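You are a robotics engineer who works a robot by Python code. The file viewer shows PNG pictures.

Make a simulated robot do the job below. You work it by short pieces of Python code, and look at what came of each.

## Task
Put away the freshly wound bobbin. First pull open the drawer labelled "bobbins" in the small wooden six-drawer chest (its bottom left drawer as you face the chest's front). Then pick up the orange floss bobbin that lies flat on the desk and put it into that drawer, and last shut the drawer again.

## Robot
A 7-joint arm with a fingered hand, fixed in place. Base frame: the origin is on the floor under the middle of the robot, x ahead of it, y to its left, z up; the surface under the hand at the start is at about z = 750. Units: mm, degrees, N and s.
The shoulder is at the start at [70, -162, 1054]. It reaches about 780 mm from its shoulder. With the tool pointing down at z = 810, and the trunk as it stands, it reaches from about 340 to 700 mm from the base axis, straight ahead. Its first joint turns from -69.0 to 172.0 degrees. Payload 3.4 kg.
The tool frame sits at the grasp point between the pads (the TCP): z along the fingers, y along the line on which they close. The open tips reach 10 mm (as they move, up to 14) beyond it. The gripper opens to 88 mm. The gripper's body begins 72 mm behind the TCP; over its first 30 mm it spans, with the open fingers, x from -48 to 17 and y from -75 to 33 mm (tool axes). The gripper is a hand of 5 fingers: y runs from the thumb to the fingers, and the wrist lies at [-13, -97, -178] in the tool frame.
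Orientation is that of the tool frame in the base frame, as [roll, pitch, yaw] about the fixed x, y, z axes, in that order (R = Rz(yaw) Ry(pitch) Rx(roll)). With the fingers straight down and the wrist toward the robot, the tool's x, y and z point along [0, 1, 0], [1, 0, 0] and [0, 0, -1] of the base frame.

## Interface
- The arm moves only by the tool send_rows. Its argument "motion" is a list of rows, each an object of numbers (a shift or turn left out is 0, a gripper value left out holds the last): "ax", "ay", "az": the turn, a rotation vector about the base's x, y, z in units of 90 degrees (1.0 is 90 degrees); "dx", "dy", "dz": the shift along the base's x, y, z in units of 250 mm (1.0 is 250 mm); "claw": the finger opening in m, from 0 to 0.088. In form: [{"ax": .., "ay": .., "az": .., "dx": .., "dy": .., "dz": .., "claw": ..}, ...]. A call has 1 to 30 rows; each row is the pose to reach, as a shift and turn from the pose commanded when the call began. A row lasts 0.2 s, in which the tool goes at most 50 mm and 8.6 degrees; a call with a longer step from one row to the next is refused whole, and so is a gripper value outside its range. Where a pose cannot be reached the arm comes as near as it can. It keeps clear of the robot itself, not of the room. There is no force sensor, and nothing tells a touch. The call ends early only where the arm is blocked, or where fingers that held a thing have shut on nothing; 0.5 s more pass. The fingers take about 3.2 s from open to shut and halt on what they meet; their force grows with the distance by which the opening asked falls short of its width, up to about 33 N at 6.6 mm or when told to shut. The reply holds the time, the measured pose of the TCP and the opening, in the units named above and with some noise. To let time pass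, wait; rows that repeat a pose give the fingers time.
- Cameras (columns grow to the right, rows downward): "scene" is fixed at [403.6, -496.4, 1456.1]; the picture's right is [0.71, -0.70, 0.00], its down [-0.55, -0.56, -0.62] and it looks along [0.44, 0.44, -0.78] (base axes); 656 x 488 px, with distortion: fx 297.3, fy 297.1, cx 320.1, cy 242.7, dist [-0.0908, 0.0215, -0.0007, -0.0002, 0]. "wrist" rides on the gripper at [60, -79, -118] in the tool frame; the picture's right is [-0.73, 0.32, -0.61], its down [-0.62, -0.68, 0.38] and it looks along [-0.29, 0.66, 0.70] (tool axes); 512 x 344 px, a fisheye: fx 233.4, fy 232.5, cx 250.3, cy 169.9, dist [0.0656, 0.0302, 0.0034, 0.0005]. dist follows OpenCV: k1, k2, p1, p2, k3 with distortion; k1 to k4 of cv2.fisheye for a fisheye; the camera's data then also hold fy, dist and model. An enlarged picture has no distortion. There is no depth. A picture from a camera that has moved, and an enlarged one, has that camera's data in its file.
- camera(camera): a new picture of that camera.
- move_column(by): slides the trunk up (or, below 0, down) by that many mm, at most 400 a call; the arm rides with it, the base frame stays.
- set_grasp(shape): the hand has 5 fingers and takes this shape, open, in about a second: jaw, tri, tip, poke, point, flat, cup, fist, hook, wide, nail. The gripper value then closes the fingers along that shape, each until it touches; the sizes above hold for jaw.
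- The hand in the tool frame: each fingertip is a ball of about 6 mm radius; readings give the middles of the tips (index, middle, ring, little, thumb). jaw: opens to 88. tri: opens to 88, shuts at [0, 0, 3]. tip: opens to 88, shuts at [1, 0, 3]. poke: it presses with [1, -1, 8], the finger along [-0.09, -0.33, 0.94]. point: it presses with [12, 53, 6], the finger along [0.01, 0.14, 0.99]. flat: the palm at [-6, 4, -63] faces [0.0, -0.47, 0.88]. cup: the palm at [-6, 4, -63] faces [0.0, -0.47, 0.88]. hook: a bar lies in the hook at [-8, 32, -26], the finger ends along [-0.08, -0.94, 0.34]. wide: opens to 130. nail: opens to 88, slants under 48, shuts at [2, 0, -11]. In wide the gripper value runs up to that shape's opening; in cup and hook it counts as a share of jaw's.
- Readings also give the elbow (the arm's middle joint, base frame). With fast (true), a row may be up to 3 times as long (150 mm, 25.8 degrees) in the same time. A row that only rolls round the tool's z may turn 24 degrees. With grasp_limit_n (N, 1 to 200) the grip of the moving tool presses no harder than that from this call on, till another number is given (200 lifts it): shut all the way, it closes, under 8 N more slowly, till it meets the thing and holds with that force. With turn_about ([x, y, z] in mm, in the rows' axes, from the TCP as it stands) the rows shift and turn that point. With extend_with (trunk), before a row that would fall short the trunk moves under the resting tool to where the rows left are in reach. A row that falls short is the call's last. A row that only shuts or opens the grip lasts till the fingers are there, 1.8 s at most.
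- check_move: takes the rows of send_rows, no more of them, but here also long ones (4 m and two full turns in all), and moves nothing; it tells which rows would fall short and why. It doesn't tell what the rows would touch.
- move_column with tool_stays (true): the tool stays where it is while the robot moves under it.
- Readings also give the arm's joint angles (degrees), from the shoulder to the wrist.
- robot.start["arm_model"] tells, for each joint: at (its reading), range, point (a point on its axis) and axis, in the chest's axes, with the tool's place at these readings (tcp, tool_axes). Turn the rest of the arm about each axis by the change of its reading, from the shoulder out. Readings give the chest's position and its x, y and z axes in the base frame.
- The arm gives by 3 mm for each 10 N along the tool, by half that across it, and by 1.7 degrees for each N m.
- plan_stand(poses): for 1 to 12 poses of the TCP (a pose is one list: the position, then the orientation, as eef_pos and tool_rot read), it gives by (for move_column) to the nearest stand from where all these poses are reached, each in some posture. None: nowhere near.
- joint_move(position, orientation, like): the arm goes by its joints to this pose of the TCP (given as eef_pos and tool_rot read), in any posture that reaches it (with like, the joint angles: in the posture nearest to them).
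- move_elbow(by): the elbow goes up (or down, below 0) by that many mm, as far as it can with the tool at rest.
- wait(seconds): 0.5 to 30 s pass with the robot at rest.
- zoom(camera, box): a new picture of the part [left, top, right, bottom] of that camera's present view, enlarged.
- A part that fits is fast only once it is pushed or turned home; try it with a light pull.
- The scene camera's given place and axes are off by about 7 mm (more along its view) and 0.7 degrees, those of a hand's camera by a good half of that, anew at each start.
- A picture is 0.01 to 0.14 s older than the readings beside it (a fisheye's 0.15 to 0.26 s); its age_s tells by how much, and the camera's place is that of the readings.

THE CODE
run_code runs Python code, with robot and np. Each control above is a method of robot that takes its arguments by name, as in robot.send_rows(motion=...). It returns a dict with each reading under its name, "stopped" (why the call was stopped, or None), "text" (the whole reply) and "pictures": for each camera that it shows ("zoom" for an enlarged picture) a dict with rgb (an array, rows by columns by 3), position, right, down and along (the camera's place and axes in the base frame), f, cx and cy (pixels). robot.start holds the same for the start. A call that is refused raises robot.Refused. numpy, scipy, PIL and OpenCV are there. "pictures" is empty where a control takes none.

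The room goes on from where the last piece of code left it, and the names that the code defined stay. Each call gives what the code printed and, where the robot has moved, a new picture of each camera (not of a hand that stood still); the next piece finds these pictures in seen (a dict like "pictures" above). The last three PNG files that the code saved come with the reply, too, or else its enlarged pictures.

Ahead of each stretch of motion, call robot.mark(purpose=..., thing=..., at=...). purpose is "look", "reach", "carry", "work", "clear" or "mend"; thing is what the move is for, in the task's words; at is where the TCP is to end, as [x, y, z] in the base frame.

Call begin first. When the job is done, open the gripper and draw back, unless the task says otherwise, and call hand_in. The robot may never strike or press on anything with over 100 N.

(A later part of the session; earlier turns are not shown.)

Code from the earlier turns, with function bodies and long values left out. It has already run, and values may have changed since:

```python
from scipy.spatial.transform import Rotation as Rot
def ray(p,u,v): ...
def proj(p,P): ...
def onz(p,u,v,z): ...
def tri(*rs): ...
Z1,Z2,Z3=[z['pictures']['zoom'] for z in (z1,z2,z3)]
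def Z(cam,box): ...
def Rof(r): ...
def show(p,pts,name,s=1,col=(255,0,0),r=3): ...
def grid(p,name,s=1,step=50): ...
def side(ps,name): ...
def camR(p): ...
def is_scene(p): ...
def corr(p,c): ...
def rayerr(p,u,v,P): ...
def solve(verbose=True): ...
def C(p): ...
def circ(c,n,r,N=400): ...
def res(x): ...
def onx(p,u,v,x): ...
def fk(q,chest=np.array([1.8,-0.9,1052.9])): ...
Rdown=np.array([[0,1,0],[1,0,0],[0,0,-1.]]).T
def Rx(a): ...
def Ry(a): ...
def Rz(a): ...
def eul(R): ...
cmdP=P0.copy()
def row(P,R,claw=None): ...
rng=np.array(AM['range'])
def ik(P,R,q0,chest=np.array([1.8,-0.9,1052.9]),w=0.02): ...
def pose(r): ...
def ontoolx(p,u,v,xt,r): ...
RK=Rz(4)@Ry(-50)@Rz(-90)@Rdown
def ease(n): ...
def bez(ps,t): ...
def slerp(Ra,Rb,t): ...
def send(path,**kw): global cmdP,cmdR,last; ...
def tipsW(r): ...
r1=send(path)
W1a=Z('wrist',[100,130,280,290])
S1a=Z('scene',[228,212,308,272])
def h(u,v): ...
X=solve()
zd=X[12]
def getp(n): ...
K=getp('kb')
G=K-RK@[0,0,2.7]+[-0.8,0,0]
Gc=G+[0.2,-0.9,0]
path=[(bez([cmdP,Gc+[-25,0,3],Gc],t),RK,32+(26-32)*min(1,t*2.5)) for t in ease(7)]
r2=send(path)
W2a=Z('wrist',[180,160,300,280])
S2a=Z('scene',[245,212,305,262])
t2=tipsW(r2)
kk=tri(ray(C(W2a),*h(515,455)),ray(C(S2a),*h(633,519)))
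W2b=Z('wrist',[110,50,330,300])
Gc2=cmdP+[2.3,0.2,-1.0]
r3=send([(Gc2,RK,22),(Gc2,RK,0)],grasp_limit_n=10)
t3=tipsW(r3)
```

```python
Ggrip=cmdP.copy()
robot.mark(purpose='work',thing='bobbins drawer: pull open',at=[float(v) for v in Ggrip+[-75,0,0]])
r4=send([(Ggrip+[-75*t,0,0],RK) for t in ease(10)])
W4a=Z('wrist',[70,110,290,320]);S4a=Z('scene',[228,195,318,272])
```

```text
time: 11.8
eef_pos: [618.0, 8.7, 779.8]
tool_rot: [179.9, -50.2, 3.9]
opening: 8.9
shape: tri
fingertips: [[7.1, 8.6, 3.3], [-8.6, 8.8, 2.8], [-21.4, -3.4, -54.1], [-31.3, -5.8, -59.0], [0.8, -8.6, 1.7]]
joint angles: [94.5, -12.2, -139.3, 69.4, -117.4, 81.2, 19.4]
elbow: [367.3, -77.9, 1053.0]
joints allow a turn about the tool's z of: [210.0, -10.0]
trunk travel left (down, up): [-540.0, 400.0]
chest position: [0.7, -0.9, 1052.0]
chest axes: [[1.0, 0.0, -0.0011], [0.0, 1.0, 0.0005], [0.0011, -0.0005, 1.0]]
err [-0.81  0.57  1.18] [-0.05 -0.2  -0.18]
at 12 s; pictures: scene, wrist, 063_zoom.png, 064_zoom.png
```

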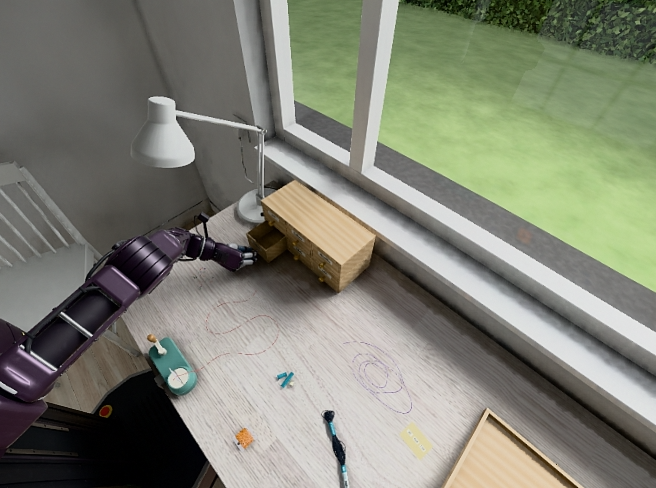

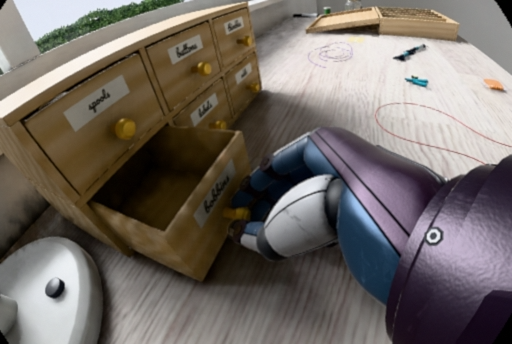

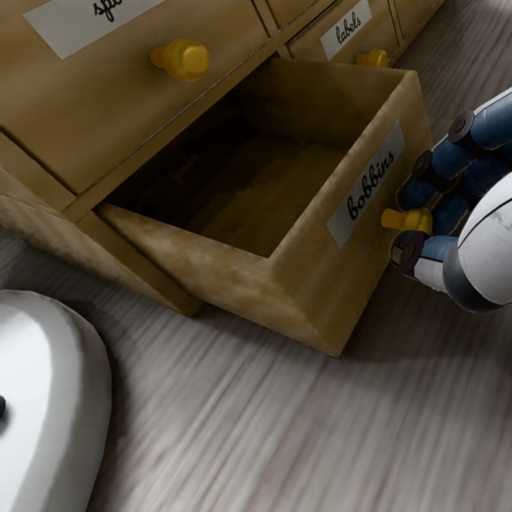

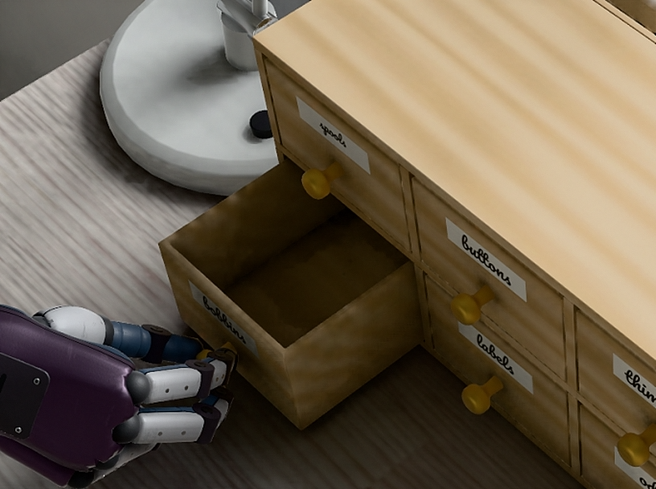

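```python
def gam(p,g=0.55):
    q=dict(p);q['rgb']=(255*(p['rgb']/255.)**g).astype(np.uint8);return q
for n,a,b in [('front top left outer',(158,243),(272,278)),('front top right outer',(283,362),(417,72)),('inner left',(170,243),(268,258)),('inner right',(285,348),(404,75)),('knob spools',(316,184),(187,60)),('side top right back',(414,262),(276,56))]:
    print(n,*tri(ray(C(S4a),*a),ray(C(W4a),*b)))
print('chest corner now',proj(C(S4a),[X[13],X[14],zd+X[18]]),proj(C(S4a),getp('ks')))
o,d=ray(C(S4a),225,291);print('floor',o+d*(51.5-o[1])/d[1])
show(gam(W4a),None,'a.png',2);show(gam(S4a),None,'b.png',2)
for nm,(u,v,xt) in {'idxMCP':(283,597,10),'idxPIP':(478,572,15),'idxDIP':(538,556,14),'thumbIP':(283,415,8),'thumbMCP':(170,440,0),'midMCP':(255,703,-7)}.items(): print(nm,ontoolx(C(S1a),*h(u,v),xt,r1))
P,R=pose(r1)
for nm,a,b in [('idxPIP',(478,572),(972,186)),('idxDIP',(538,556),(874,276)),('thIP',(283,415),(777,668))]:
    p,e=tri(ray(C(S1a),*h(*a)),ray(C(W1a),*h(*b)));print(nm,R.T@(p-P),e)
```

```text
front top left outer [633.21  54.31 815.04] [0.3, 0.3]
front top right outer [633.82 -38.73 813.46] [1.7, 1.7]
inner left [637.22  50.13 815.71] [0.6, 0.6]
inner right [638.01 -34.49 814.77] [1.0, 1.0]
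knob spools [693.45   7.8  844.3 ] [0.2, 0.2]
side top right back [708.33 -38.45 815.87] [0.5, 0.5]
chest corner now [[252.5   37.32]] [[316.1  182.82]]
floor [657.61  51.5  760.98]
idxMCP [ 10.    25.29 -67.32]
idxPIP [ 15.    30.08 -29.18]
idxDIP [14.   25.46 -9.5 ]
thumbIP [  8.   -32.55 -15.59]
thumbMCP [  0.   -38.65 -33.31]
midMCP [ -7.    30.14 -69.7 ]
idxPIP [ 16.24  31.21 -30.44] [0.5, 0.5]
idxDIP [ 15.01  26.26 -10.41] [0.5, 0.5]
thIP [  8.68 -31.77 -16.42] [0.2, 0.2]
at 12 s; pictures: a.png, b.png
```

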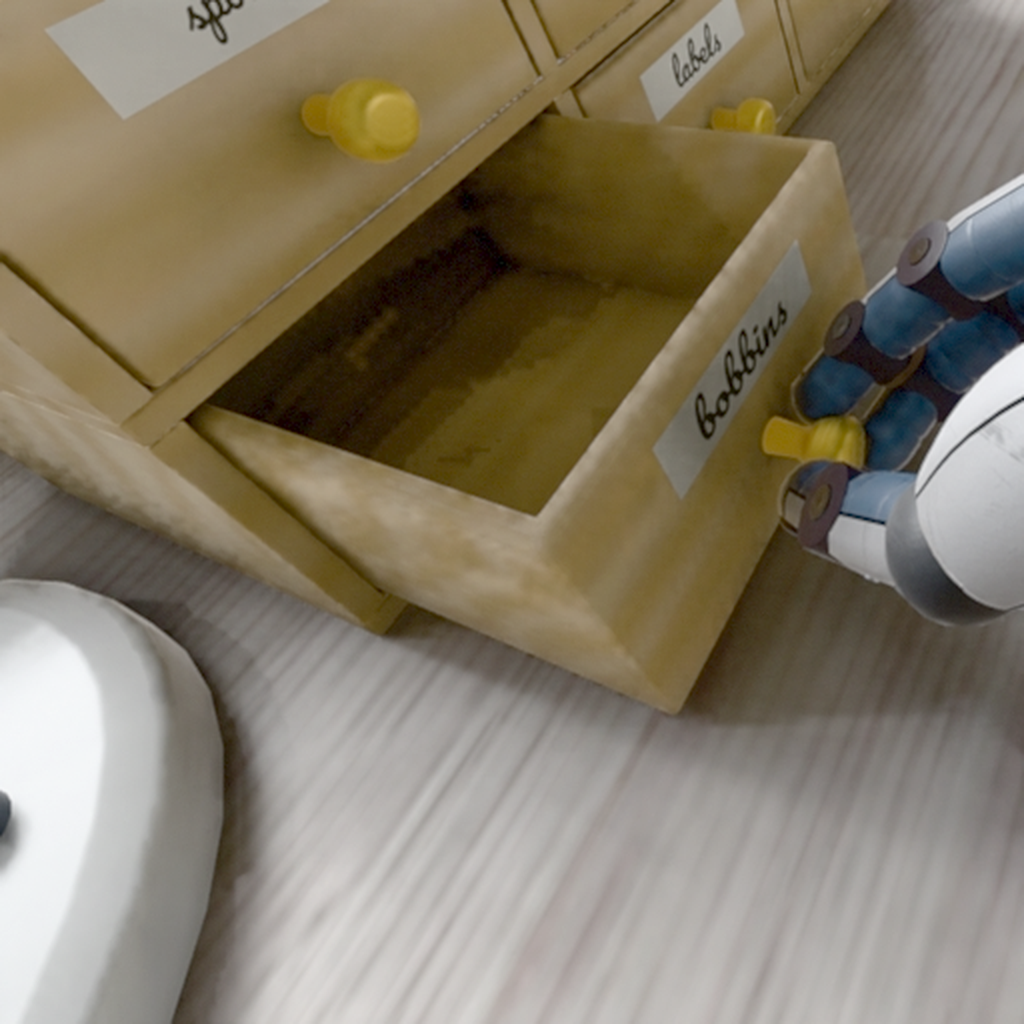

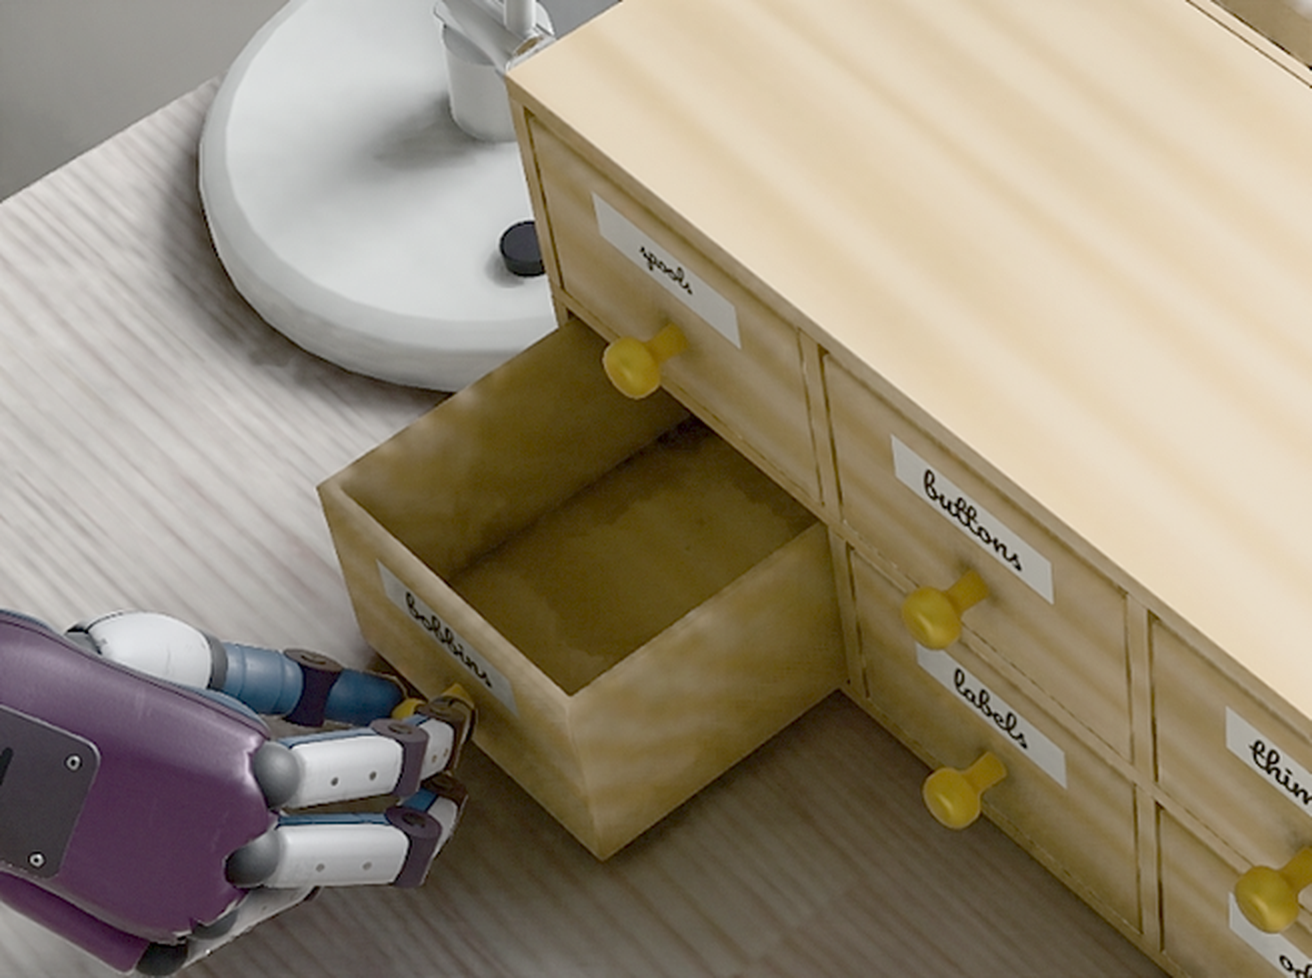

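```python
o,d=ray(C(W4a),*h(508,268));print('back corner',o+d*(-34.5-o[1])/d[1])
W4b=Z('wrist',[95,120,195,220])
ims=[Z('wrist',[95,120,195,220])['rgb'].astype(float) for _ in range(3)]
m=np.mean(ims,0);show(dict(W4b,rgb=np.clip(255*(m/90.)**0.6,0,255).astype(np.uint8)),None,'a.png',2)
def chain(ps,rs,n=4):
    out=[]
    for (a,ra),(b,rb) in zip(zip(ps,rs),zip(ps[1:],rs[1:])):
        for t in np.linspace(0,1,n+1): out.append(list(np.array(a)*(1-t)+np.array(b)*t)+[ra*(1-t)+rb*t])
    return out
def handmodel():
    S=[]
    S+=chain([(2,24,-2),(4,32,-12),(7,36,-33),(10,26,-67)],[6.5,7,7.5,8.5])
    S+=chain([(1,-24,-2),(0,-36,-19),(0,-39,-43),(3,-32,-62),(3,-22,-80)],[7,8,12,13,13])
    S+=chain([(-7,30,-69),(-8,27,-30),(-8,5,-27),(-8,-5,-40)],[8.5,7.5,7,6.5])
    S+=chain([(-22,26,-65),(-24,23,-29),(-23,3,-30),(-21,-5,-44)],[8.5,7.5,7,6.5])
    S+=chain([(-36,17,-65),(-36,14,-35),(-33,-2,-36),(-31,-7,-48)],[9,7.5,7,6.5])
    for x,y in((7,20),(-7,22),(-22,18),(-36,10)): S+=chain([(x,y,-74),(x*0.8-3,-30,-110)],[12,16],6)
    S+=chain([(-13,-40,-105),(-13,-64,-134),(-13,-97,-178)],[33,33,42])
    S+=chain([(64,-88,-128),(67,-95,-135)],[20,20],1)
    return np.array(S)
def boxd(P,lo,hi):
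    lo=np.array(lo);hi=np.array(hi);q=np.maximum(lo-P,P-hi);return np.linalg.norm(np.maximum(q,0),axis=1)+np.minimum(q.max(1),0)
def envd(P,pull):
    xf=708.3-pull
    B=[((xf,-38.7,758),(xf+4.3,54.7,815.3)),((xf,-38.7,758),(760,-34.5,815.3)),((xf,50.5,758),(760,54.7,815.3)),((708,-250,815.5),(836,62.3,888.2)),((708,-250,751),(836,-38.7,888)),((708,54.7,751),(836,62.3,888)),
       ((688.5,2,836.5),(699,16,850.5)),((699,5,840),(708,13,847)),((688.5,-99.5,836.5),(708,-85.5,850.5)),((688.5,-99.5,771),(708,-85.5,785))]
    return np.stack([boxd(P,*b) for b in B],1)
HM=handmodel()
bobT=np.array([[x,y,1,1.0] for x in(-17,19) for y in(-18,18)]+[[x,y,1,3.5] for x in(-9,11) for y in(-12,12)],float)
from scipy.optimize import minimize
def clear(P,R,pull,M):
    return (envd(M[:,:3]@R.T+P,pull)-M[:,3:4])
def best(pull,yaw,tx=0,ty=0,mar=3,M=None):
    M=np.vstack([HM,bobT]) if M is None else M
    R=Rz(yaw)@Rdown@Rx(tx)@Ry(ty)
    xs=np.arange(620,705,2.);ys=np.arange(-20,40,2.)
    G_=np.array([(x,y,0) for x in xs for y in ys]);Q=M[:,:3]@R.T
    ok=np.ones(len(G_),bool);res=None
    for z in np.arange(840,764,-3.):
        idx=np.where(ok)[0]
        PP=(G_[idx,None,:]+Q[None]+[0,0,z]).reshape(-1,3)
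        c=(envd(PP,pull).min(1).reshape(len(idx),-1)-M[:,3]).min(1)
        if c.max()<mar:break
        res=(z,G_[idx[c.argmax()]][:2],round(c.max(),1))
        ok[idx[c<mar-8]]=False
    return res
for pull in (75,85,95,100):
    print(pull,[(yaw,best(pull,yaw)) for yaw in(-60,-45,-30,0,30,45,60)])
```

```text
back corner [750.39 -34.5  762.59]
75 [(-60, (np.float64(795.0), array([670.,   6.]), np.float64(4.5))), (-45, (np.float64(819.0), array([666.,  -6.]), np.float64(3.5))), (-30, (np.float64(825.0), array([624., -20.]), np.float64(5.5))), (0, (np.float64(798.0), array([638., -12.]), np.float64(3.8))), (30, (np.float64(822.0), array([636., -20.]), np.float64(3.0))), (45, (np.float64(822.0), array([628., -20.]), np.float64(3.8))), (60, (np.float64(822.0), array([628.,  38.]), np.float64(3.2)))]
85 [(-60, (np.float64(795.0), array([660.,   6.]), np.float64(4.5))), (-45, (np.float64(798.0), array([666.,  -2.]), np.float64(4.1))), (-30, (np.float64(813.0), array([662.,  -4.]), np.float64(3.8))), (0, (np.float64(798.0), array([628., -12.]), np.float64(3.8))), (30, (np.float64(822.0), array([626., -20.]), np.float64(3.0))), (45, (np.float64(822.0), array([652., -10.]), np.float64(4.0))), (60, (np.float64(825.0), array([620., -20.]), np.float64(5.3)))]
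95 [(-60, (np.float64(795.0), array([650.,   6.]), np.float64(4.5))), (-45, (np.float64(795.0), array([656.,   6.]), np.float64(3.4))), (-30, (np.float64(798.0), array([662.,  -4.]), np.float64(3.8))), (0, (np.float64(819.0), array([650.,  20.]), np.float64(3.2))), (30, (np.float64(816.0), array([650.,  -4.]), np.float64(3.6))), (45, (np.float64(819.0), array([648.,  -6.]), np.float64(3.6))), (60, (np.float64(822.0), array([644.,  -6.]), np.float64(4.7)))]
100 [(-60, (np.float64(795.0), array([644.,   6.]), np.float64(4.5))), (-45, (np.float64(789.0), array([652.,  10.]), np.float64(3.0))), (-30, (np.float64(798.0), array([656.,  -4.]), np.float64(4.2))), (0, (np.float64(813.0), array([650.,  26.]), np.float64(3.5))), (30, (np.float64(810.0), array([648.,  -6.]), np.float64(3.0))), (45, (np.float64(810.0), array([644.,  -2.]), np.float64(3.6))), (60, (np.float64(813.0), array([644.,  -2.]), np.float64(3.0)))]
at 12 s; pictures: a.png
```

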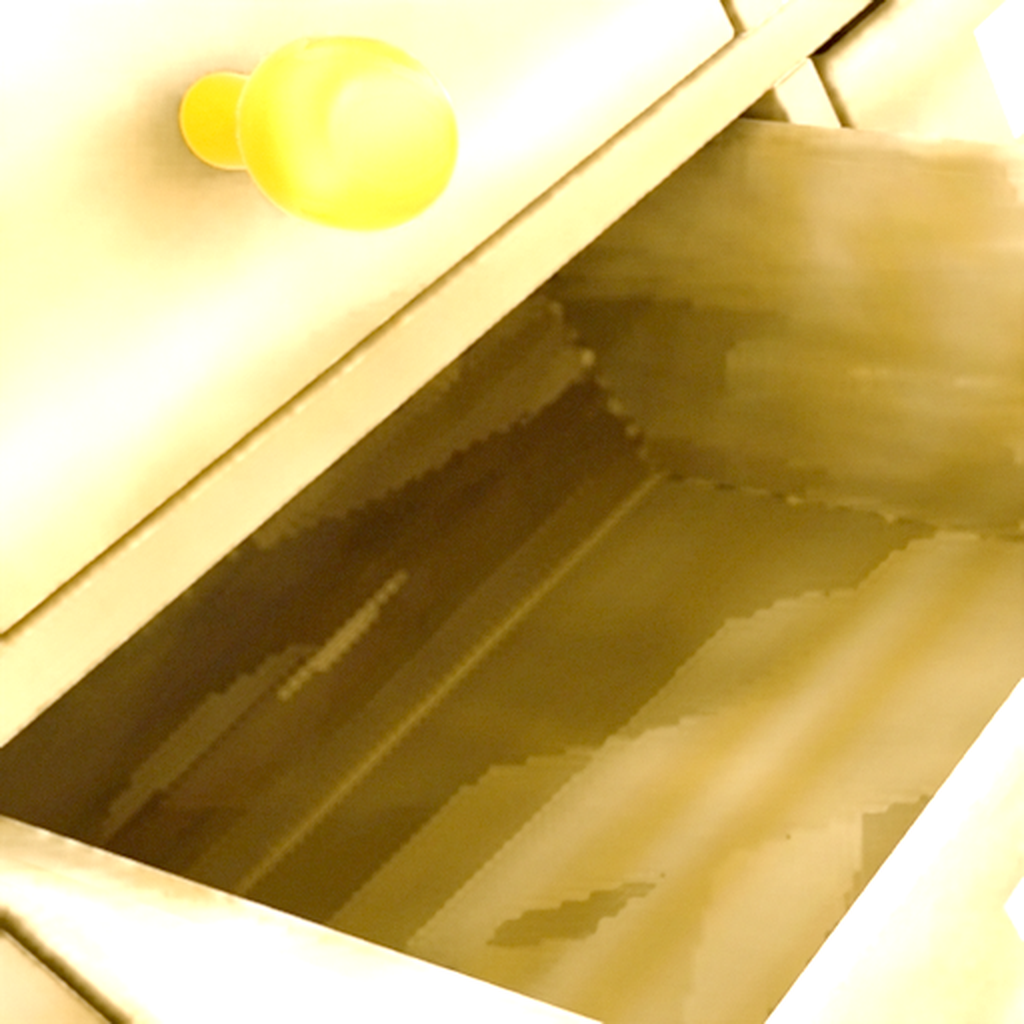

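```python
SH=np.array([71,-161.7,1053.])
def Rpar(a): return Rz(a[0])@Rdown@Rx(a[1])@Ry(a[2])
def opt(pull,M,bob,mar=3,reach=560,n=40,seed=0,tmax=35,yawr=(-110,110),shz=None):
    rs=np.random.RandomState(seed);out=[]
    MM=np.vstack([M,bob]);bc=bob[:,:3].mean(0)
    def f(x): return (Rpar(x[3:])@bc)[2]+x[2]+0.001*(x[4]**2+x[5]**2)
    def con(x):
        R=Rpar(x[3:]);c=clear(x[:3],R,pull,MM).min(1)-mar
        Q=MM[:,:3]@R.T+x[:3]
        w=x[:3]+R@[-13,-97,-178];s=SH.copy()
        if shz: s[2]=shz
        return np.concatenate([c,[(reach-np.linalg.norm(w-s))],[(Q[:,2]-MM[:,3]).min()-763]])
    for i in range(n):
        x0=np.array([708-pull+rs.uniform(30,55),rs.uniform(-5,25),rs.uniform(775,810),rs.uniform(*yawr),rs.uniform(-20,20),rs.uniform(-20,20)])
        s=minimize(f,x0,constraints={'type':'ineq','fun':con},bounds=[(708-pull+15,715),(-25,40),(750,840),yawr,(-tmax,tmax),(-tmax,tmax)],method='SLSQP',options={'maxiter':60})
        if con(s.x).min()>-0.3: out.append((round(s.fun,1),s.x.round(0)))
    out.sort(key=lambda t:t[0]);res=[]
    for o in out:
        if all(abs(o[1][3]-p[1][3])>20 for p in res):res.append(o)
    return res[:4]
import time;t0=time.time()
for pull in (75,90,100):
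    print(pull,opt(pull,HM,bobT,n=20),time.time()-t0)
```

```text
75 [(np.float64(794.2), array([676.,  10., 795., -53.,  -3.,  11.]))] 0.856076717376709
90 [(np.float64(786.1), array([659.,  16., 787., -48.,   8.,   7.])), (np.float64(802.5), array([664.,   9., 803.,  67., -10., -31.])), (np.float64(811.7), array([659., -13., 812.,  33.,   0., -27.]))] 1.7725510597229004
100 [(np.float64(782.1), array([650.,  15., 783., -45.,   7.,   3.])), (np.float64(793.7), array([650.,  -4., 794.,  51.,  11., -25.])), (np.float64(821.6), array([624., -22., 823., -69.,   0.,  -1.]))] 3.0868446826934814
at 12 s; pictures: none, as the robot has not moved
```

```python
for pull in (85,92,100):
    for shz in (None,950):
        print(pull,shz,opt(pull,HM,bobT,n=60,tmax=55,mar=2.5,shz=shz,reach=563))
```

```text
85 None [(np.float64(783.9), array([666.,  13., 785., -50.,   3.,   8.])), (np.float64(796.6), array([672.,  11., 797., 108.,   7., -32.])), (np.float64(801.3), array([654.,   3., 802.,  70.,   5., -23.]))]
85 950 [(np.float64(783.7), array([666.,  13., 785., -51.,   3.,   7.])), (np.float64(801.3), array([654.,   3., 802.,  70.,   5., -23.])), (np.float64(817.0), array([641., -10., 818., -17.,  15.,  -9.]))]
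92 None [(np.float64(781.9), array([658.,  13., 783., -49.,   4.,   5.])), (np.float64(786.9), array([674.,   6., 787., 107.,  18., -28.])), (np.float64(798.6), array([648.,   4., 800.,  66.,   5., -15.])), (np.float64(807.3), array([655.,  -6., 808.,  40.,  -2.,  -4.]))]
92 950 [(np.float64(781.3), array([656.,  13., 782., -50.,   6.,   3.])), (np.float64(786.2), array([671.,   6., 787., 108.,  18., -25.])), (np.float64(798.5), array([649.,   0., 799.,  62.,   8., -19.])), (np.float64(807.3), array([655.,  -6., 808.,  40.,  -2.,  -4.]))]
100 None [(np.float64(778.9), array([651.,  13., 780., -45.,   4.,   1.])), (np.float64(786.1), array([665.,   6., 786., 110.,  18., -25.])), (np.float64(791.7), array([647.,   4., 793.,  58.,   3., -12.])), (np.float64(796.3), array([657.,  -2., 797.,  35.,  -8.,  -4.]))]
100 950 [(np.float64(778.3), array([648.,  13., 779., -46.,   6.,  -1.])), (np.float64(785.9), array([663.,   6., 786., 110.,  18., -23.])), (np.float64(791.7), array([647.,   4., 793.,  58.,   3., -12.])), (np.float64(796.3), array([657.,  -2., 797.,  35.,  -8.,  -4.]))]
at 12 s; pictures: none, as the robot has not moved
```

```python
robot.mark(purpose='work',thing='bobbins drawer: pull open',at=[float(v) for v in Ggrip+[-91,0,0]])
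r5=send([(Ggrip+[-75-16*t,0,0],RK) for t in ease(3)])
W5a=Z('wrist',[70,110,290,320]);S5a=Z('scene',[228,195,318,272])
for a in [(240,255),(315,374),(421,260),(347,153),(332,182),(264,250),(328,345),(397,268),(284,308)]: print(a,onz(C(Z2),*a,zd+4))
```

```text
time: 12.8
eef_pos: [601.8, 9.2, 778.8]
tool_rot: [-179.9, -50.2, 3.8]
opening: 9.0
shape: tri
fingertips: [[7.1, 8.6, 3.3], [-8.6, 8.8, 2.8], [-21.4, -3.4, -54.1], [-31.3, -5.8, -59.0], [0.8, -8.6, 1.7]]
joint angles: [96.7, -13.2, -141.6, 74.2, -115.0, 81.1, 23.8]
elbow: [367.1, -74.3, 1066.3]
joints allow a turn about the tool's z of: [210.0, -10.0]
trunk travel left (down, up): [-540.0, 400.0]
chest position: [2.3, -0.5, 1052.9]
chest axes: [[1.0, 0.0, -0.0011], [0.0, 1.0, 0.0004], [0.0011, -0.0004, 1.0]]
err [-1.01  1.07  0.18] [ 0.08 -0.2  -0.12]
(240, 255) [ 303.17 -329.4   755.48]
(315, 374) [ 302.65 -366.69  755.48]
(421, 260) [ 338.87 -366.14  755.48]
(347, 153) [ 338.99 -330.39  755.48]
(332, 182) [ 331.78 -333.21  755.48]
(264, 250) [ 308.66 -333.16  755.48]
(328, 345) [ 308.93 -363.85  755.48]
(397, 268) [ 332.95 -362.91  755.48]
(284, 308) [ 305.04 -348.35  755.48]
at 13 s; pictures: scene, wrist, 071_zoom.png, 072_zoom.png
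```

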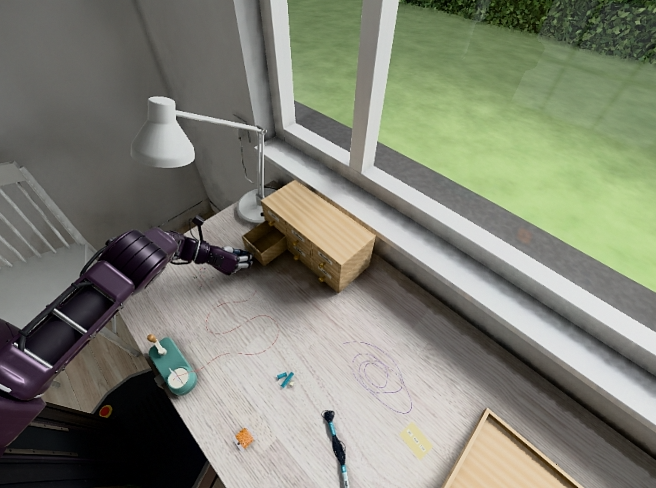

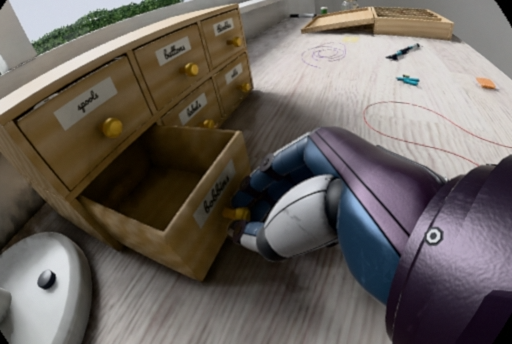

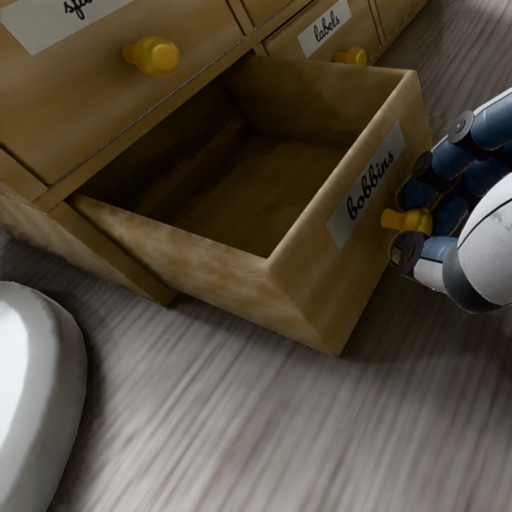

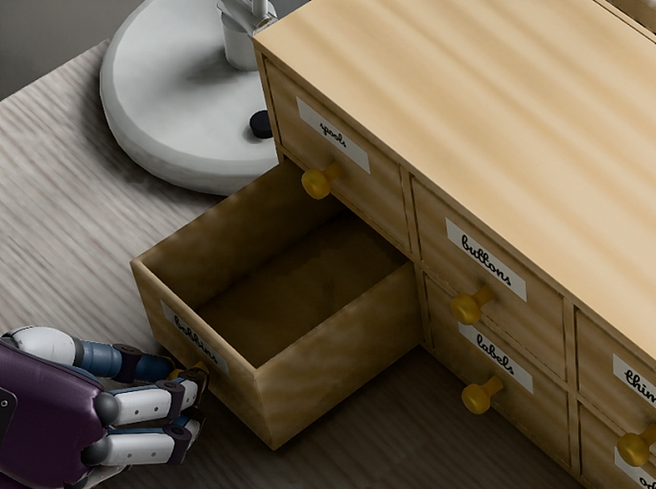

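```python
B=np.array([320.8,-348.2,zd])
def plan_b(yaw,hz=55,n=18):
    RB=Rz(yaw)@Rdown
    p0=cmdP.copy()
    path=[(p0,RK,26)]
    for t in ease(n):
        s=np.clip((t-0.03)/0.9,0,1)
        path.append((bez([p0,p0+[-90,0,50],[380,-300,zd+150],B+[0,0,hz]],t),slerp(RK,RB,s),26+(86-26)*np.clip((t-0.1)/0.8,0,1)))
    return path
for yaw in(-90,90,0):
    path=plan_b(yaw,n=22)
    print(yaw,robot.check_move(motion=[row(*p) for p in path]+[row(B+[0,0,0],path[-1][1])])['text'])
    q=np.array(r5['joint angles'])
    for i,(P,R,c) in enumerate(path+[(B,path[-1][1],0)]):
        q,e=ik(P,R,q)
        if i%3==2: print(P,q,round(e,1),fk(q)[2][3])
    print(robot.plan_stand(poses=[list(map(float,list(B+[0,0,dz])+list(eul(path[-1][1])))) for dz in (0,60)])['text'])
```

```text
-90 would fall short: row 15, 16, 17, 18, 19, 20, 21, 22, 23, 24 (row 15: joint 3, 6 at its end (1 is at the shoulder); short by 17.0 mm and 1.0 degrees; another posture of the arm reaches the last pose; with extend_with the robot looks for a place from which the rows are in reach)
fingertips at the last pose, as now bent (base frame): [[327.0, -357.0, 749.0], [312.0, -357.0, 749.0], [299.0, -344.0, 807.0], [289.0, -343.0, 811.0], [321.0, -339.0, 750.0]]
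[587.     5.22 787.38] [ 100.31  -12.8  -141.79   80.08 -112.21   81.     25.48] 0.0 [ 367.56  -75.97 1084.39]
[550.92 -18.34 806.64] [ 107.78   -8.19 -139.7    93.16 -106.45   81.     24.97] 0.0 [ 366.3   -99.35 1125.09]
[503.25 -73.01 829.01] [ 115.88    1.76 -138.7   109.99 -102.4    80.35   23.16] 0.0 [ 358.64 -152.27 1169.04]
[ 450.26 -151.96  846.93] [ 124.24   15.45 -142.62  125.71 -100.81   78.2    17.29] 0.0 [ 333.66 -227.16 1204.73]
[ 399.87 -234.99  852.57] [ 129.77   35.1  -147.    134.48 -101.97   81.      2.65] 6.9 [ 287.36 -326.49 1202.42]
[ 359.09 -300.45  842.5 ] [ 128.8    56.21 -147.    130.46 -103.44   81.    -20.87] 50.2 [ 229.91 -409.72 1150.54]
[ 331.64 -337.51  821.15] [ 123.95   68.28 -147.    126.38 -109.48   81.    -34.15] 67.0 [ 191.15 -442.92 1105.46]
[ 320.8  -348.2   751.48] [ 111.55   71.46 -147.    127.22 -123.1    81.    -27.71] 37.9 [ 184.87 -449.65 1072.65]
by: 0.0
90 would fall short: row 6, 7, 8, 9, 10, 11, 12, 13, 14, 15, 16, 17, 18, 19, 20, 21, 22, 23, 24 (row 6: joint 3, 6 at its end (1 is at the shoulder); short by 11.0 mm and 4.0 degrees; another posture of the arm reaches the last pose; with extend_with the robot looks for a place from which the rows are in reach)
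fingertips at the last pose, as now bent (base frame): [[313.0, -339.0, 749.0], [328.0, -339.0, 749.0], [341.0, -352.0, 807.0], [351.0, -353.0, 811.0], [319.0, -357.0, 750.0]]
[587.     5.22 787.38] [ 100.75  -12.38 -143.31   83.66 -117.35   80.59   26.56] 0.0 [ 368.15  -78.79 1086.32]
[550.92 -18.34 806.64] [ 108.32   -4.12 -147.    108.57 -138.16   81.     25.27] 4.3 [ 369.96 -123.92 1127.06]
[503.25 -73.01 829.01] [ 112.81   18.78 -147.    130.14 -164.     81.     -1.35] 21.4 [ 354.48 -246.33 1146.62]
[ 450.26 -151.96  846.93] [   5.67   14.37   13.65  135.7  -136.21   81.   -171.47] 0.0 [ 128.22 -245.09  759.71]
[ 399.87 -234.99  852.57] [ -25.47  124.85  -17.63  122.94 -121.99  -25.04 -142.18] 0.0 [ 168.3  -420.09 1194.55]
[ 359.09 -300.45  842.5 ] [ -31.41  137.82  -27.27  110.31 -146.52  -48.68 -142.17] 0.0 [ 207.24 -378.71 1227.96]
[ 331.64 -337.51  821.15] [ -36.26  140.76  -28.43  106.16 -159.44  -51.96 -150.89] 0.0 [ 227.53 -367.54 1224.45]
[ 320.8  -348.2   751.48] [ -48.04  132.99  -22.55  101.75 -160.06  -46.16 -155.61] 0.0 [ 239.19 -395.08 1169.22]
by: 0.0
0 would fall short: row 13, 14, 15, 16, 17, 18, 19, 20, 21, 22, 23, 24 (row 13: joint 3, 4, 6 at its end (1 is at the shoulder); short by 19.0 mm and 3.0 degrees; another posture of the arm reaches the last pose; with extend_with the robot looks for a place from which the rows are in reach)
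fingertips at the last pose, as now bent (base frame): [[329.0, -341.0, 749.0], [329.0, -356.0, 749.0], [316.0, -369.0, 807.0], [315.0, -379.0, 811.0], [311.0, -347.0, 750.0]]
[587.     5.22 787.38] [ 100.45  -12.28 -142.08   81.85 -114.81   80.92   25.36] 0.0 [ 368.28  -78.8  1085.15]
[550.92 -18.34 806.64] [ 109.24   -7.16 -143.45  101.48 -119.66   79.08   24.16] 0.0 [ 365.93 -106.26 1131.94]
[503.25 -73.01 829.01] [ 118.17    3.94 -147.    123.88 -131.48   77.68   18.63] 0.0 [ 354.88 -167.28 1178.19]
[ 450.26 -151.96  846.93] [ 120.95   34.25 -147.    142.07 -149.42   81.    -10.95] 0.3 [ 309.76 -322.61 1168.71]
[ 399.87 -234.99  852.57] [ 130.44   75.54 -147.    144.   -145.43   65.3   -69.75] 15.2 [ 156.67 -456.94 1094.99]
[ 359.09 -300.45  842.5 ] [ 133.84  106.8  -138.09  144.   -131.49   67.48 -122.3 ] 0.9 [  34.54 -463.03  988.8 ]
[ 331.64 -337.51  821.15] [ 127.08  114.98 -130.19  139.36 -122.55   65.23 -148.25] 0.0 [  -6.15 -451.02  971.82]
[ 320.8  -348.2   751.48] [ 127.86  120.41 -144.04  133.73 -133.05   54.98 -152.26] 0.0 [ -26.78 -436.72  947.9 ]
by: 0.0
at 13 s; pictures: scene, wrist
```

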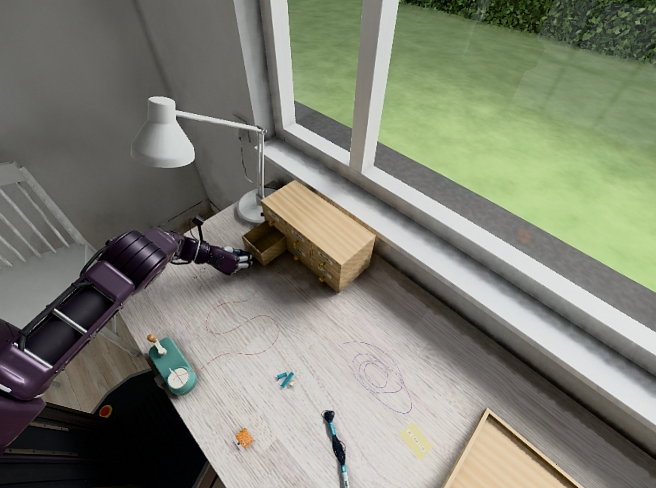

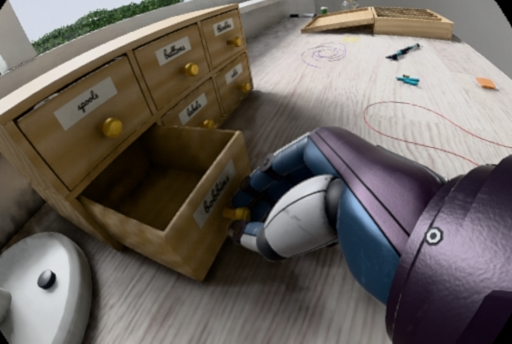

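```python
CH=np.array([1.8,-0.9,1052.9])
def ikm(P,R,q0,dz=0):
    # posture with the largest margin to the joint ends, near q0
    ch=CH+[0,0,dz]
    q,e=ik(P,R,q0,ch)
    def eq(x):
        p,Rq,_=fk(x[:7],ch);return np.concatenate([(p-P)/3,Rot.from_matrix(Rq@R.T).as_rotvec(degrees=True)])
    s=minimize(lambda x:-x[7]+1e-4*np.sum((x[:7]-q)**2),np.append(q,0),constraints=[{'type':'eq','fun':eq},{'type':'ineq','fun':lambda x:np.concatenate([x[:7]-rng[:,0]-x[7],rng[:,1]-x[:7]-x[7]])}],method='SLSQP',options={'maxiter':100})
    return s.x[:7].round(0),round(s.x[7],1),round(float(np.linalg.norm(eq(s.x))),1)
qg=np.array([110,45,-140,115,-110,70,0.])
for dz in (0,40,60,80,100,130):
    print(dz,[ikm(B+[0,0,hz],Rz(-90)@Rdown,qg,dz)[1:] for hz in (-5,30,60)],ikm(B,Rz(-90)@Rdown,qg,dz)[0],'place',ikm(np.array([658,13,783.]),Rpar([-49,4,5]),np.array([90,-15,-130,40,-120,70,0.]),dz))
```

```text
0 [(np.float64(-7.0), 0.0), (np.float64(-9.9), 0.0), (np.float64(-12.2), 0.0)] [ 116.   64. -154.  133. -124.   88.  -15.] place (array([  90.,  -11., -126.,   33.,  -94.,   69.,  -78.]), np.float64(12.0), 0.0)
40 [(np.float64(-3.7), 0.0), (np.float64(-6.6), 0.0), (np.float64(-9.0), 0.0)] [ 105.   61. -151.  129. -128.   85.  -12.] place (array([  79.,  -13., -105.,   22., -117.,   71.,  -83.]), np.float64(10.2), 0.0)
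60 [(np.float64(-2.1), 0.0), (np.float64(-5.0), 0.0), (np.float64(-7.4), 0.0)] [ 100.   60. -150.  126. -130.   84.  -10.] place (array([  73.,  -17.,  -83.,   11., -139.,   68.,  -89.]), np.float64(-25729130177625.9), 0.6)
80 [(np.float64(-0.5), 0.0), (np.float64(-3.3), 0.0), (np.float64(-5.8), 0.0)] [  95.   58. -148.  123. -132.   82.   -9.] place (array([  69.,  -17.,  -66.,   12., -157.,   67.,  -89.]), np.float64(-7116920359859.9), 1.9)
100 [(np.float64(1.1), 0.0), (np.float64(-1.7), 0.0), (np.float64(-4.1), 0.0)] [  90.   57. -146.  120. -133.   80.   -8.] place (array([  71.,  -16., -103.,   12., -123.,   61.,  -84.]), np.float64(-2019899506542885.5), 3.5)
130 [(np.float64(3.6), 0.0), (np.float64(0.7), 0.0), (np.float64(-1.7), 0.0)] [  83.   55. -144.  114. -135.   78.   -6.] place (array([  67.,  -16.,  -94.,   11., -135.,   58.,  -83.]), np.float64(-13980866154893.9), 5.8)
at 13 s; pictures: none, as the robot has not moved
```

```python
for yaw in(-90,-100,-110,-180):
    for tilt in(0,10,-10):
        R=Ry(tilt)@Rz(yaw)@Rdown
        print(yaw,tilt,[ikm(B+[0,0,hz],R,qg+[0,0,0,0,-(yaw+90)*0.6,0,0],0) for hz in (-5,40)])
for dz in (140,160,200):
    print(dz,[ikm(B+[dx,0,hz],Rz(-90)@Rdown,qg,dz) for dx,hz in ((0,-5),(0,40),(30,60))])
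```

```text
-90 0 [(array([ 114.,   63., -154.,  133., -124.,   88.,  -15.]), np.float64(-7.0), 0.0), (array([ 128.,   65., -158.,  137., -118.,   92.,  -20.]), np.float64(-10.6), 0.0)]
-90 10 [(array([ 114.,   58., -153.,  126., -113.,   87.,  -24.]), np.float64(-5.9), 0.0), (array([ 126.,   60., -156.,  130., -107.,   90.,  -27.]), np.float64(-9.2), 0.0)]
-90 -10 [(array([ 113.,   68., -156.,  138., -137.,   90.,   -7.]), np.float64(-8.8), 0.0), (array([ 128.,   71., -160.,  142., -130.,   94.,  -13.]), np.float64(-12.8), 0.0)]
-100 0 [(array([ 114.,   60., -153.,  129., -116.,   87.,   -8.]), np.float64(-6.2), 0.0), (array([ 127.,   62., -157.,  133., -110.,   91.,  -12.]), np.float64(-9.7), 0.0)]
-100 10 [(array([ 113.,   55., -153.,  123., -105.,   87.,  -17.]), np.float64(-5.6), 0.0), (array([ 124.,   56., -156.,  126., -100.,   90.,  -20.]), np.float64(-8.9), 0.0)]
-100 -10 [(array([ 114.,   65., -154.,  135., -128.,   88.,    0.]), np.float64(-7.5), 0.0), (array([ 128.,   68., -158.,  139., -122.,   92.,   -5.]), np.float64(-11.4), 0.0)]
-110 0 [(array([ 114.,   59., -152.,  126., -108.,   86.,   -3.]), np.float64(-5.3), 0.0), (array([ 126.,   60., -156.,  129., -103.,   90.,   -6.]), np.float64(-8.8), 0.0)]
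-110 10 [(array([ 113.,   53., -152.,  119.,  -98.,   86.,  -12.]), np.float64(-5.4), 0.0), (array([ 123.,   54., -156.,  122.,  -93.,   90.,  -15.]), np.float64(-8.7), 0.0)]
-110 -10 [(array([ 114.,   64., -153.,  132., -120.,   87.,    6.]), np.float64(-6.0), 0.0), (array([ 127.,   66., -157.,  136., -114.,   91.,    2.]), np.float64(-9.9), 0.0)]
-180 0 [(array([ 111.,   60., -148.,  101.,  -66.,   82.,   25.]), np.float64(-1.3), 0.0), (array([ 122.,   61., -153.,  104.,  -63.,   87.,   25.]), np.float64(-5.9), 0.0)]
-180 10 [(array([ 108.,   51., -152.,   91.,  -55.,   86.,   18.]), np.float64(-5.4), 0.0), (array([ 118.,   52., -156.,   95.,  -53.,   90.,   19.]), np.float64(-9.4), 0.0)]
-180 -10 [(array([ 114.,   69., -145.,  110.,  -77.,   79.,   31.]), np.float64(1.8), 0.0), (array([ 127.,   70., -151.,  113.,  -73.,   85.,   31.]), np.float64(-3.8), 0.0)]
140 [(array([  80.,   53., -143.,  112., -136.,   77.,   -6.]), np.float64(4.4), 0.0), (array([  90.,   57., -146.,  120., -133.,   80.,   -8.]), np.float64(0.7), 0.0), (array([  95.,   55., -146.,  117., -128.,   80.,  -13.]), np.float64(1.2), 0.0)]
160 [(array([  76.,   52., -141.,  108., -137.,   75.,   -6.]), np.float64(6.1), 0.0), (array([  85.,   55., -145.,  116., -135.,   79.,   -7.]), np.float64(2.4), 0.0), (array([  90.,   54., -144.,  114., -129.,   78.,  -12.]), np.float64(2.7), 0.0)]
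200 [(array([  68.,   48., -137.,   99., -138.,   71.,   -5.]), np.float64(9.6), 0.0), (array([  77.,   52., -141.,  109., -137.,   75.,   -6.]), np.float64(5.7), 0.0), (array([  82.,   51., -141.,  107., -132.,   75.,  -10.]), np.float64(5.8), 0.0)]
at 13 s; pictures: none, as the robot has not moved
```

```python
RB=Rz(-90)@Rdown
p0=cmdP.copy();MID=np.array([480,-150,825.]);RM=slerp(RK,RB,0.75)
path=[(p0,RK,27)]+[(bez([p0,p0+[-65,0,12],MID+[30,65,0],MID],t),slerp(RK,RM,t),27+33*np.clip((t-0.2)/0.8,0,1)) for t in ease(9)]
for p in path[:5]:print(p[0],p[2])
ck=robot.check_move(motion=[row(*p) for p in path]);print(ck['text'])
if ck['text'].startswith('every'):
    robot.mark(purpose='clear',thing='knob of the bobbins drawer',at=[float(v) for v in MID])
    r6=send(path)
```

```text
[602.81   8.13 778.62] 27
[589.21   6.7  781.57] 27.0
[572.02   0.29 786.63] 27.0
[553.8  -13.25 793.71] 30.97222222222222
[536.37 -34.02 802.05] 36.517489711934154
every row is in reach
fingertips at the last pose, as now bent (base frame): [[487.0, -158.0, 824.0], [473.0, -159.0, 821.0], [447.0, -146.0, 874.0], [436.0, -146.0, 876.0], [481.0, -141.0, 824.0]]
time: 16.6
eef_pos: [480.4, -148.3, 824.4]
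tool_rot: [-179.7, -12.5, 0.8]
opening: 60.2
shape: tri
fingertips: [[7.9, 36.5, 3.8], [-6.8, 36.4, 2.8], [-20.7, -5.5, -47.2], [-31.3, -6.6, -51.6], [0.1, -37.7, 3.0]]
joint angles: [120.5, 12.7, -144.0, 109.7, -89.2, 74.4, -2.7]
elbow: [345.0, -214.7, 1189.6]
joints allow a turn about the tool's z of: [190.0, -130.0]
trunk travel left (down, up): [-540.0, 400.0]
chest position: [1.4, -0.3, 1054.1]
chest axes: [[1.0, 0.0, -0.0009], [0.0, 1.0, 0.0011], [0.0009, -0.0011, 1.0]]
err [ 0.4  1.7 -0.6] [-0.04 -0.   -0.11]
at 17 s; pictures: scene, wrist
```

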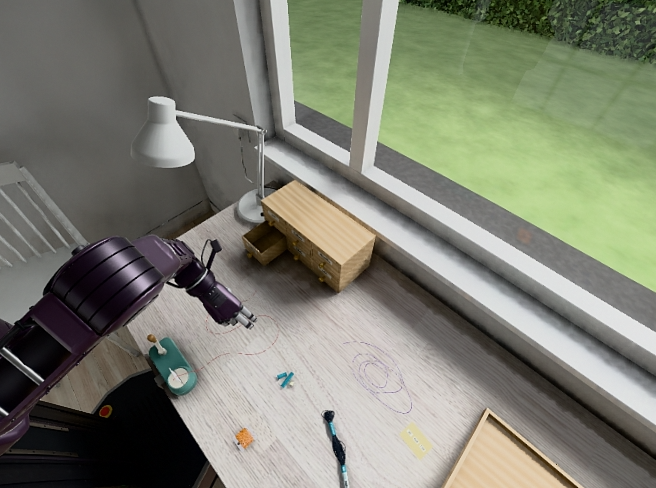

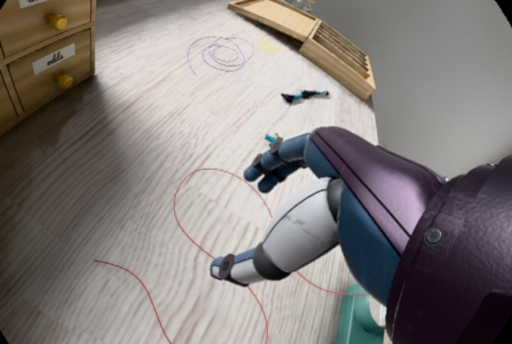

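```python
robot.mark(purpose='reach',thing='orange floss bobbin',at=[float(v) for v in B])
r7=robot.move_column(by=170,tool_stays=True);print(r7['text'])
r8=robot.set_grasp(shape='nail');print(r8['text'])
S8=Z('scene',[180,260,280,345]);W8=Z('wrist',[180,100,380,320])
```

```text
time: 19.7
eef_pos: [479.6, -148.8, 824.8]
tool_rot: [-179.7, -12.5, 0.8]
opening: 60.2
shape: tri
fingertips: [[7.9, 36.5, 3.8], [-6.8, 36.4, 2.8], [-20.7, -5.5, -47.2], [-31.3, -6.6, -51.6], [0.1, -37.7, 3.0]]
joint angles: [92.2, 8.6, -146.7, 92.3, -105.6, 70.1, 6.1]
elbow: [378.4, -193.6, 1214.7]
trunk travel left (down, up): [-710.0, 230.0]
chest position: [1.2, -2.1, 1226.3]
chest axes: [[1.0, 0.0, -0.001], [0.0, 1.0, 0.001], [0.001, -0.001, 1.0]]
time: 20.6
eef_pos: [479.6, -149.0, 825.3]
tool_rot: [-179.7, -12.6, 0.8]
opening: 79.5
shape: nail
fingertips: [[-0.6, 46.3, 2.5], [-7.6, -3.0, -34.6], [-20.7, -5.5, -47.2], [-31.3, -6.6, -51.6], [-0.3, -50.0, 0.8]]
joint angles: [92.3, 8.6, -146.7, 92.4, -105.6, 70.2, 6.2]
elbow: [377.5, -190.4, 1213.0]
trunk travel left (down, up): [-710.0, 230.0]
chest position: [1.3, -2.2, 1226.2]
chest axes: [[1.0, 0.0, -0.001], [0.0, 1.0, 0.0011], [0.001, -0.0011, 1.0]]
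at 21 s; pictures: scene, wrist, 086_zoom.png, 087_zoom.png
```

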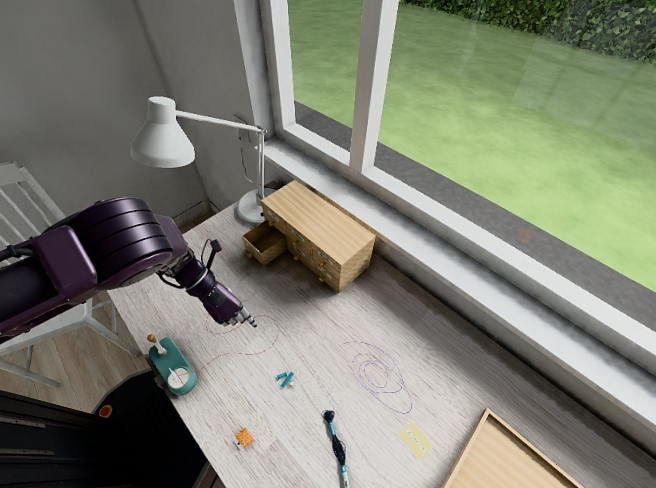

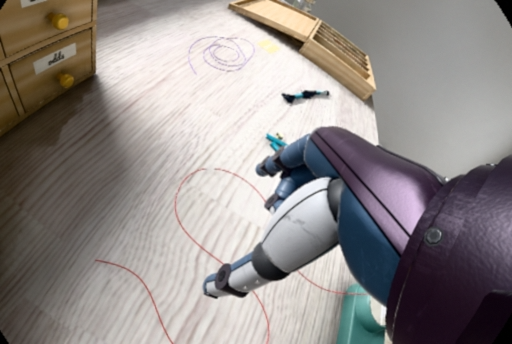

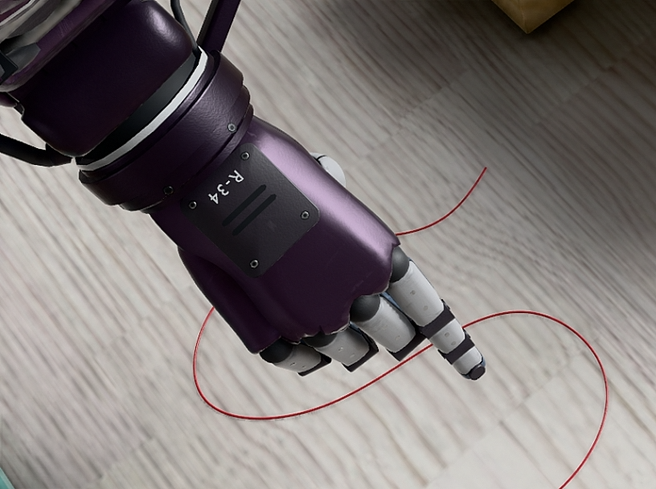

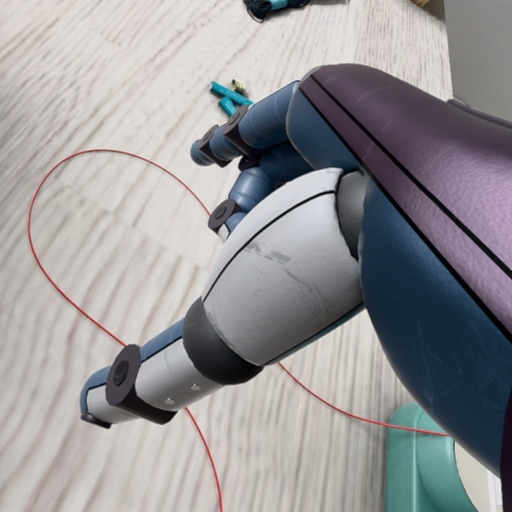

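```python
p0=cmdP.copy();PB=B+[2,8,36]
path=[(bez([p0,p0+[-40,-80,0],PB+[35,35,28],PB],t),slerp(RM,RB,min(1,t*1.15)),80+(41-80)*min(1,t*1.25)) for t in ease(11)]
ck=robot.check_move(motion=[row(*p) for p in path]+[row(B+[0,0,-3],RB),row(B+[0,0,45],RB)]);print(ck['text'])
if ck['text'].startswith('every'):
    r9=send(path)
    W9=Z('wrist',[170,160,300,290]);S9=Z('scene',[195,385,285,470])
    t9=tipsW(r9);print(t9)
    bp=np.array([onz(C(Z2),*a,zd+3.7) for a in [(240,255),(315,374),(421,260),(347,153),(284,308)]])
    show(C(W9),np.vstack([bp,t9[[0,4]]]),'a.png',2);show(C(S9),np.vstack([bp,t9[[0,4]]]),'b.png',2)
```

```text
every row is in reach
fingertips at the last pose, as now bent (base frame): [[320.0, -393.0, 794.0], [312.0, -344.0, 832.0], [299.0, -341.0, 844.0], [289.0, -340.0, 849.0], [320.0, -297.0, 796.0]]
time: 23.3
eef_pos: [323.6, -340.3, 787.8]
tool_rot: [180.0, 0.1, -0.2]
opening: 41.3
shape: nail
fingertips: [[-0.5, 26.4, -10.6], [-8.2, -3.7, -40.0], [-20.7, -5.5, -47.2], [-30.1, -6.6, -52.6], [-0.1, -27.1, -11.0]]
joint angles: [84.6, 50.3, -146.9, 114.0, -133.0, 76.3, -2.9]
elbow: [276.6, -386.5, 1180.3]
joints allow a turn about the tool's z of: [330.0, -30.0]
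trunk travel left (down, up): [-710.0, 230.0]
chest position: [0.1, -1.9, 1223.0]
chest axes: [[1.0, 0.0, -0.0005], [0.0, 1.0, 0.002], [0.0005, -0.002, 1.0]]
err [ 0.8  -0.1   0.32] [ 0.   0.1 -0.2]
[[ 323.03 -366.7   798.4 ]
 [ 315.48 -336.57  827.81]
 [ 303.   -334.73  835.04]
 [ 293.62 -333.6   840.45]
 [ 323.61 -313.2   798.8 ]]
at 23 s; pictures: scene, wrist, a.png, b.png
```

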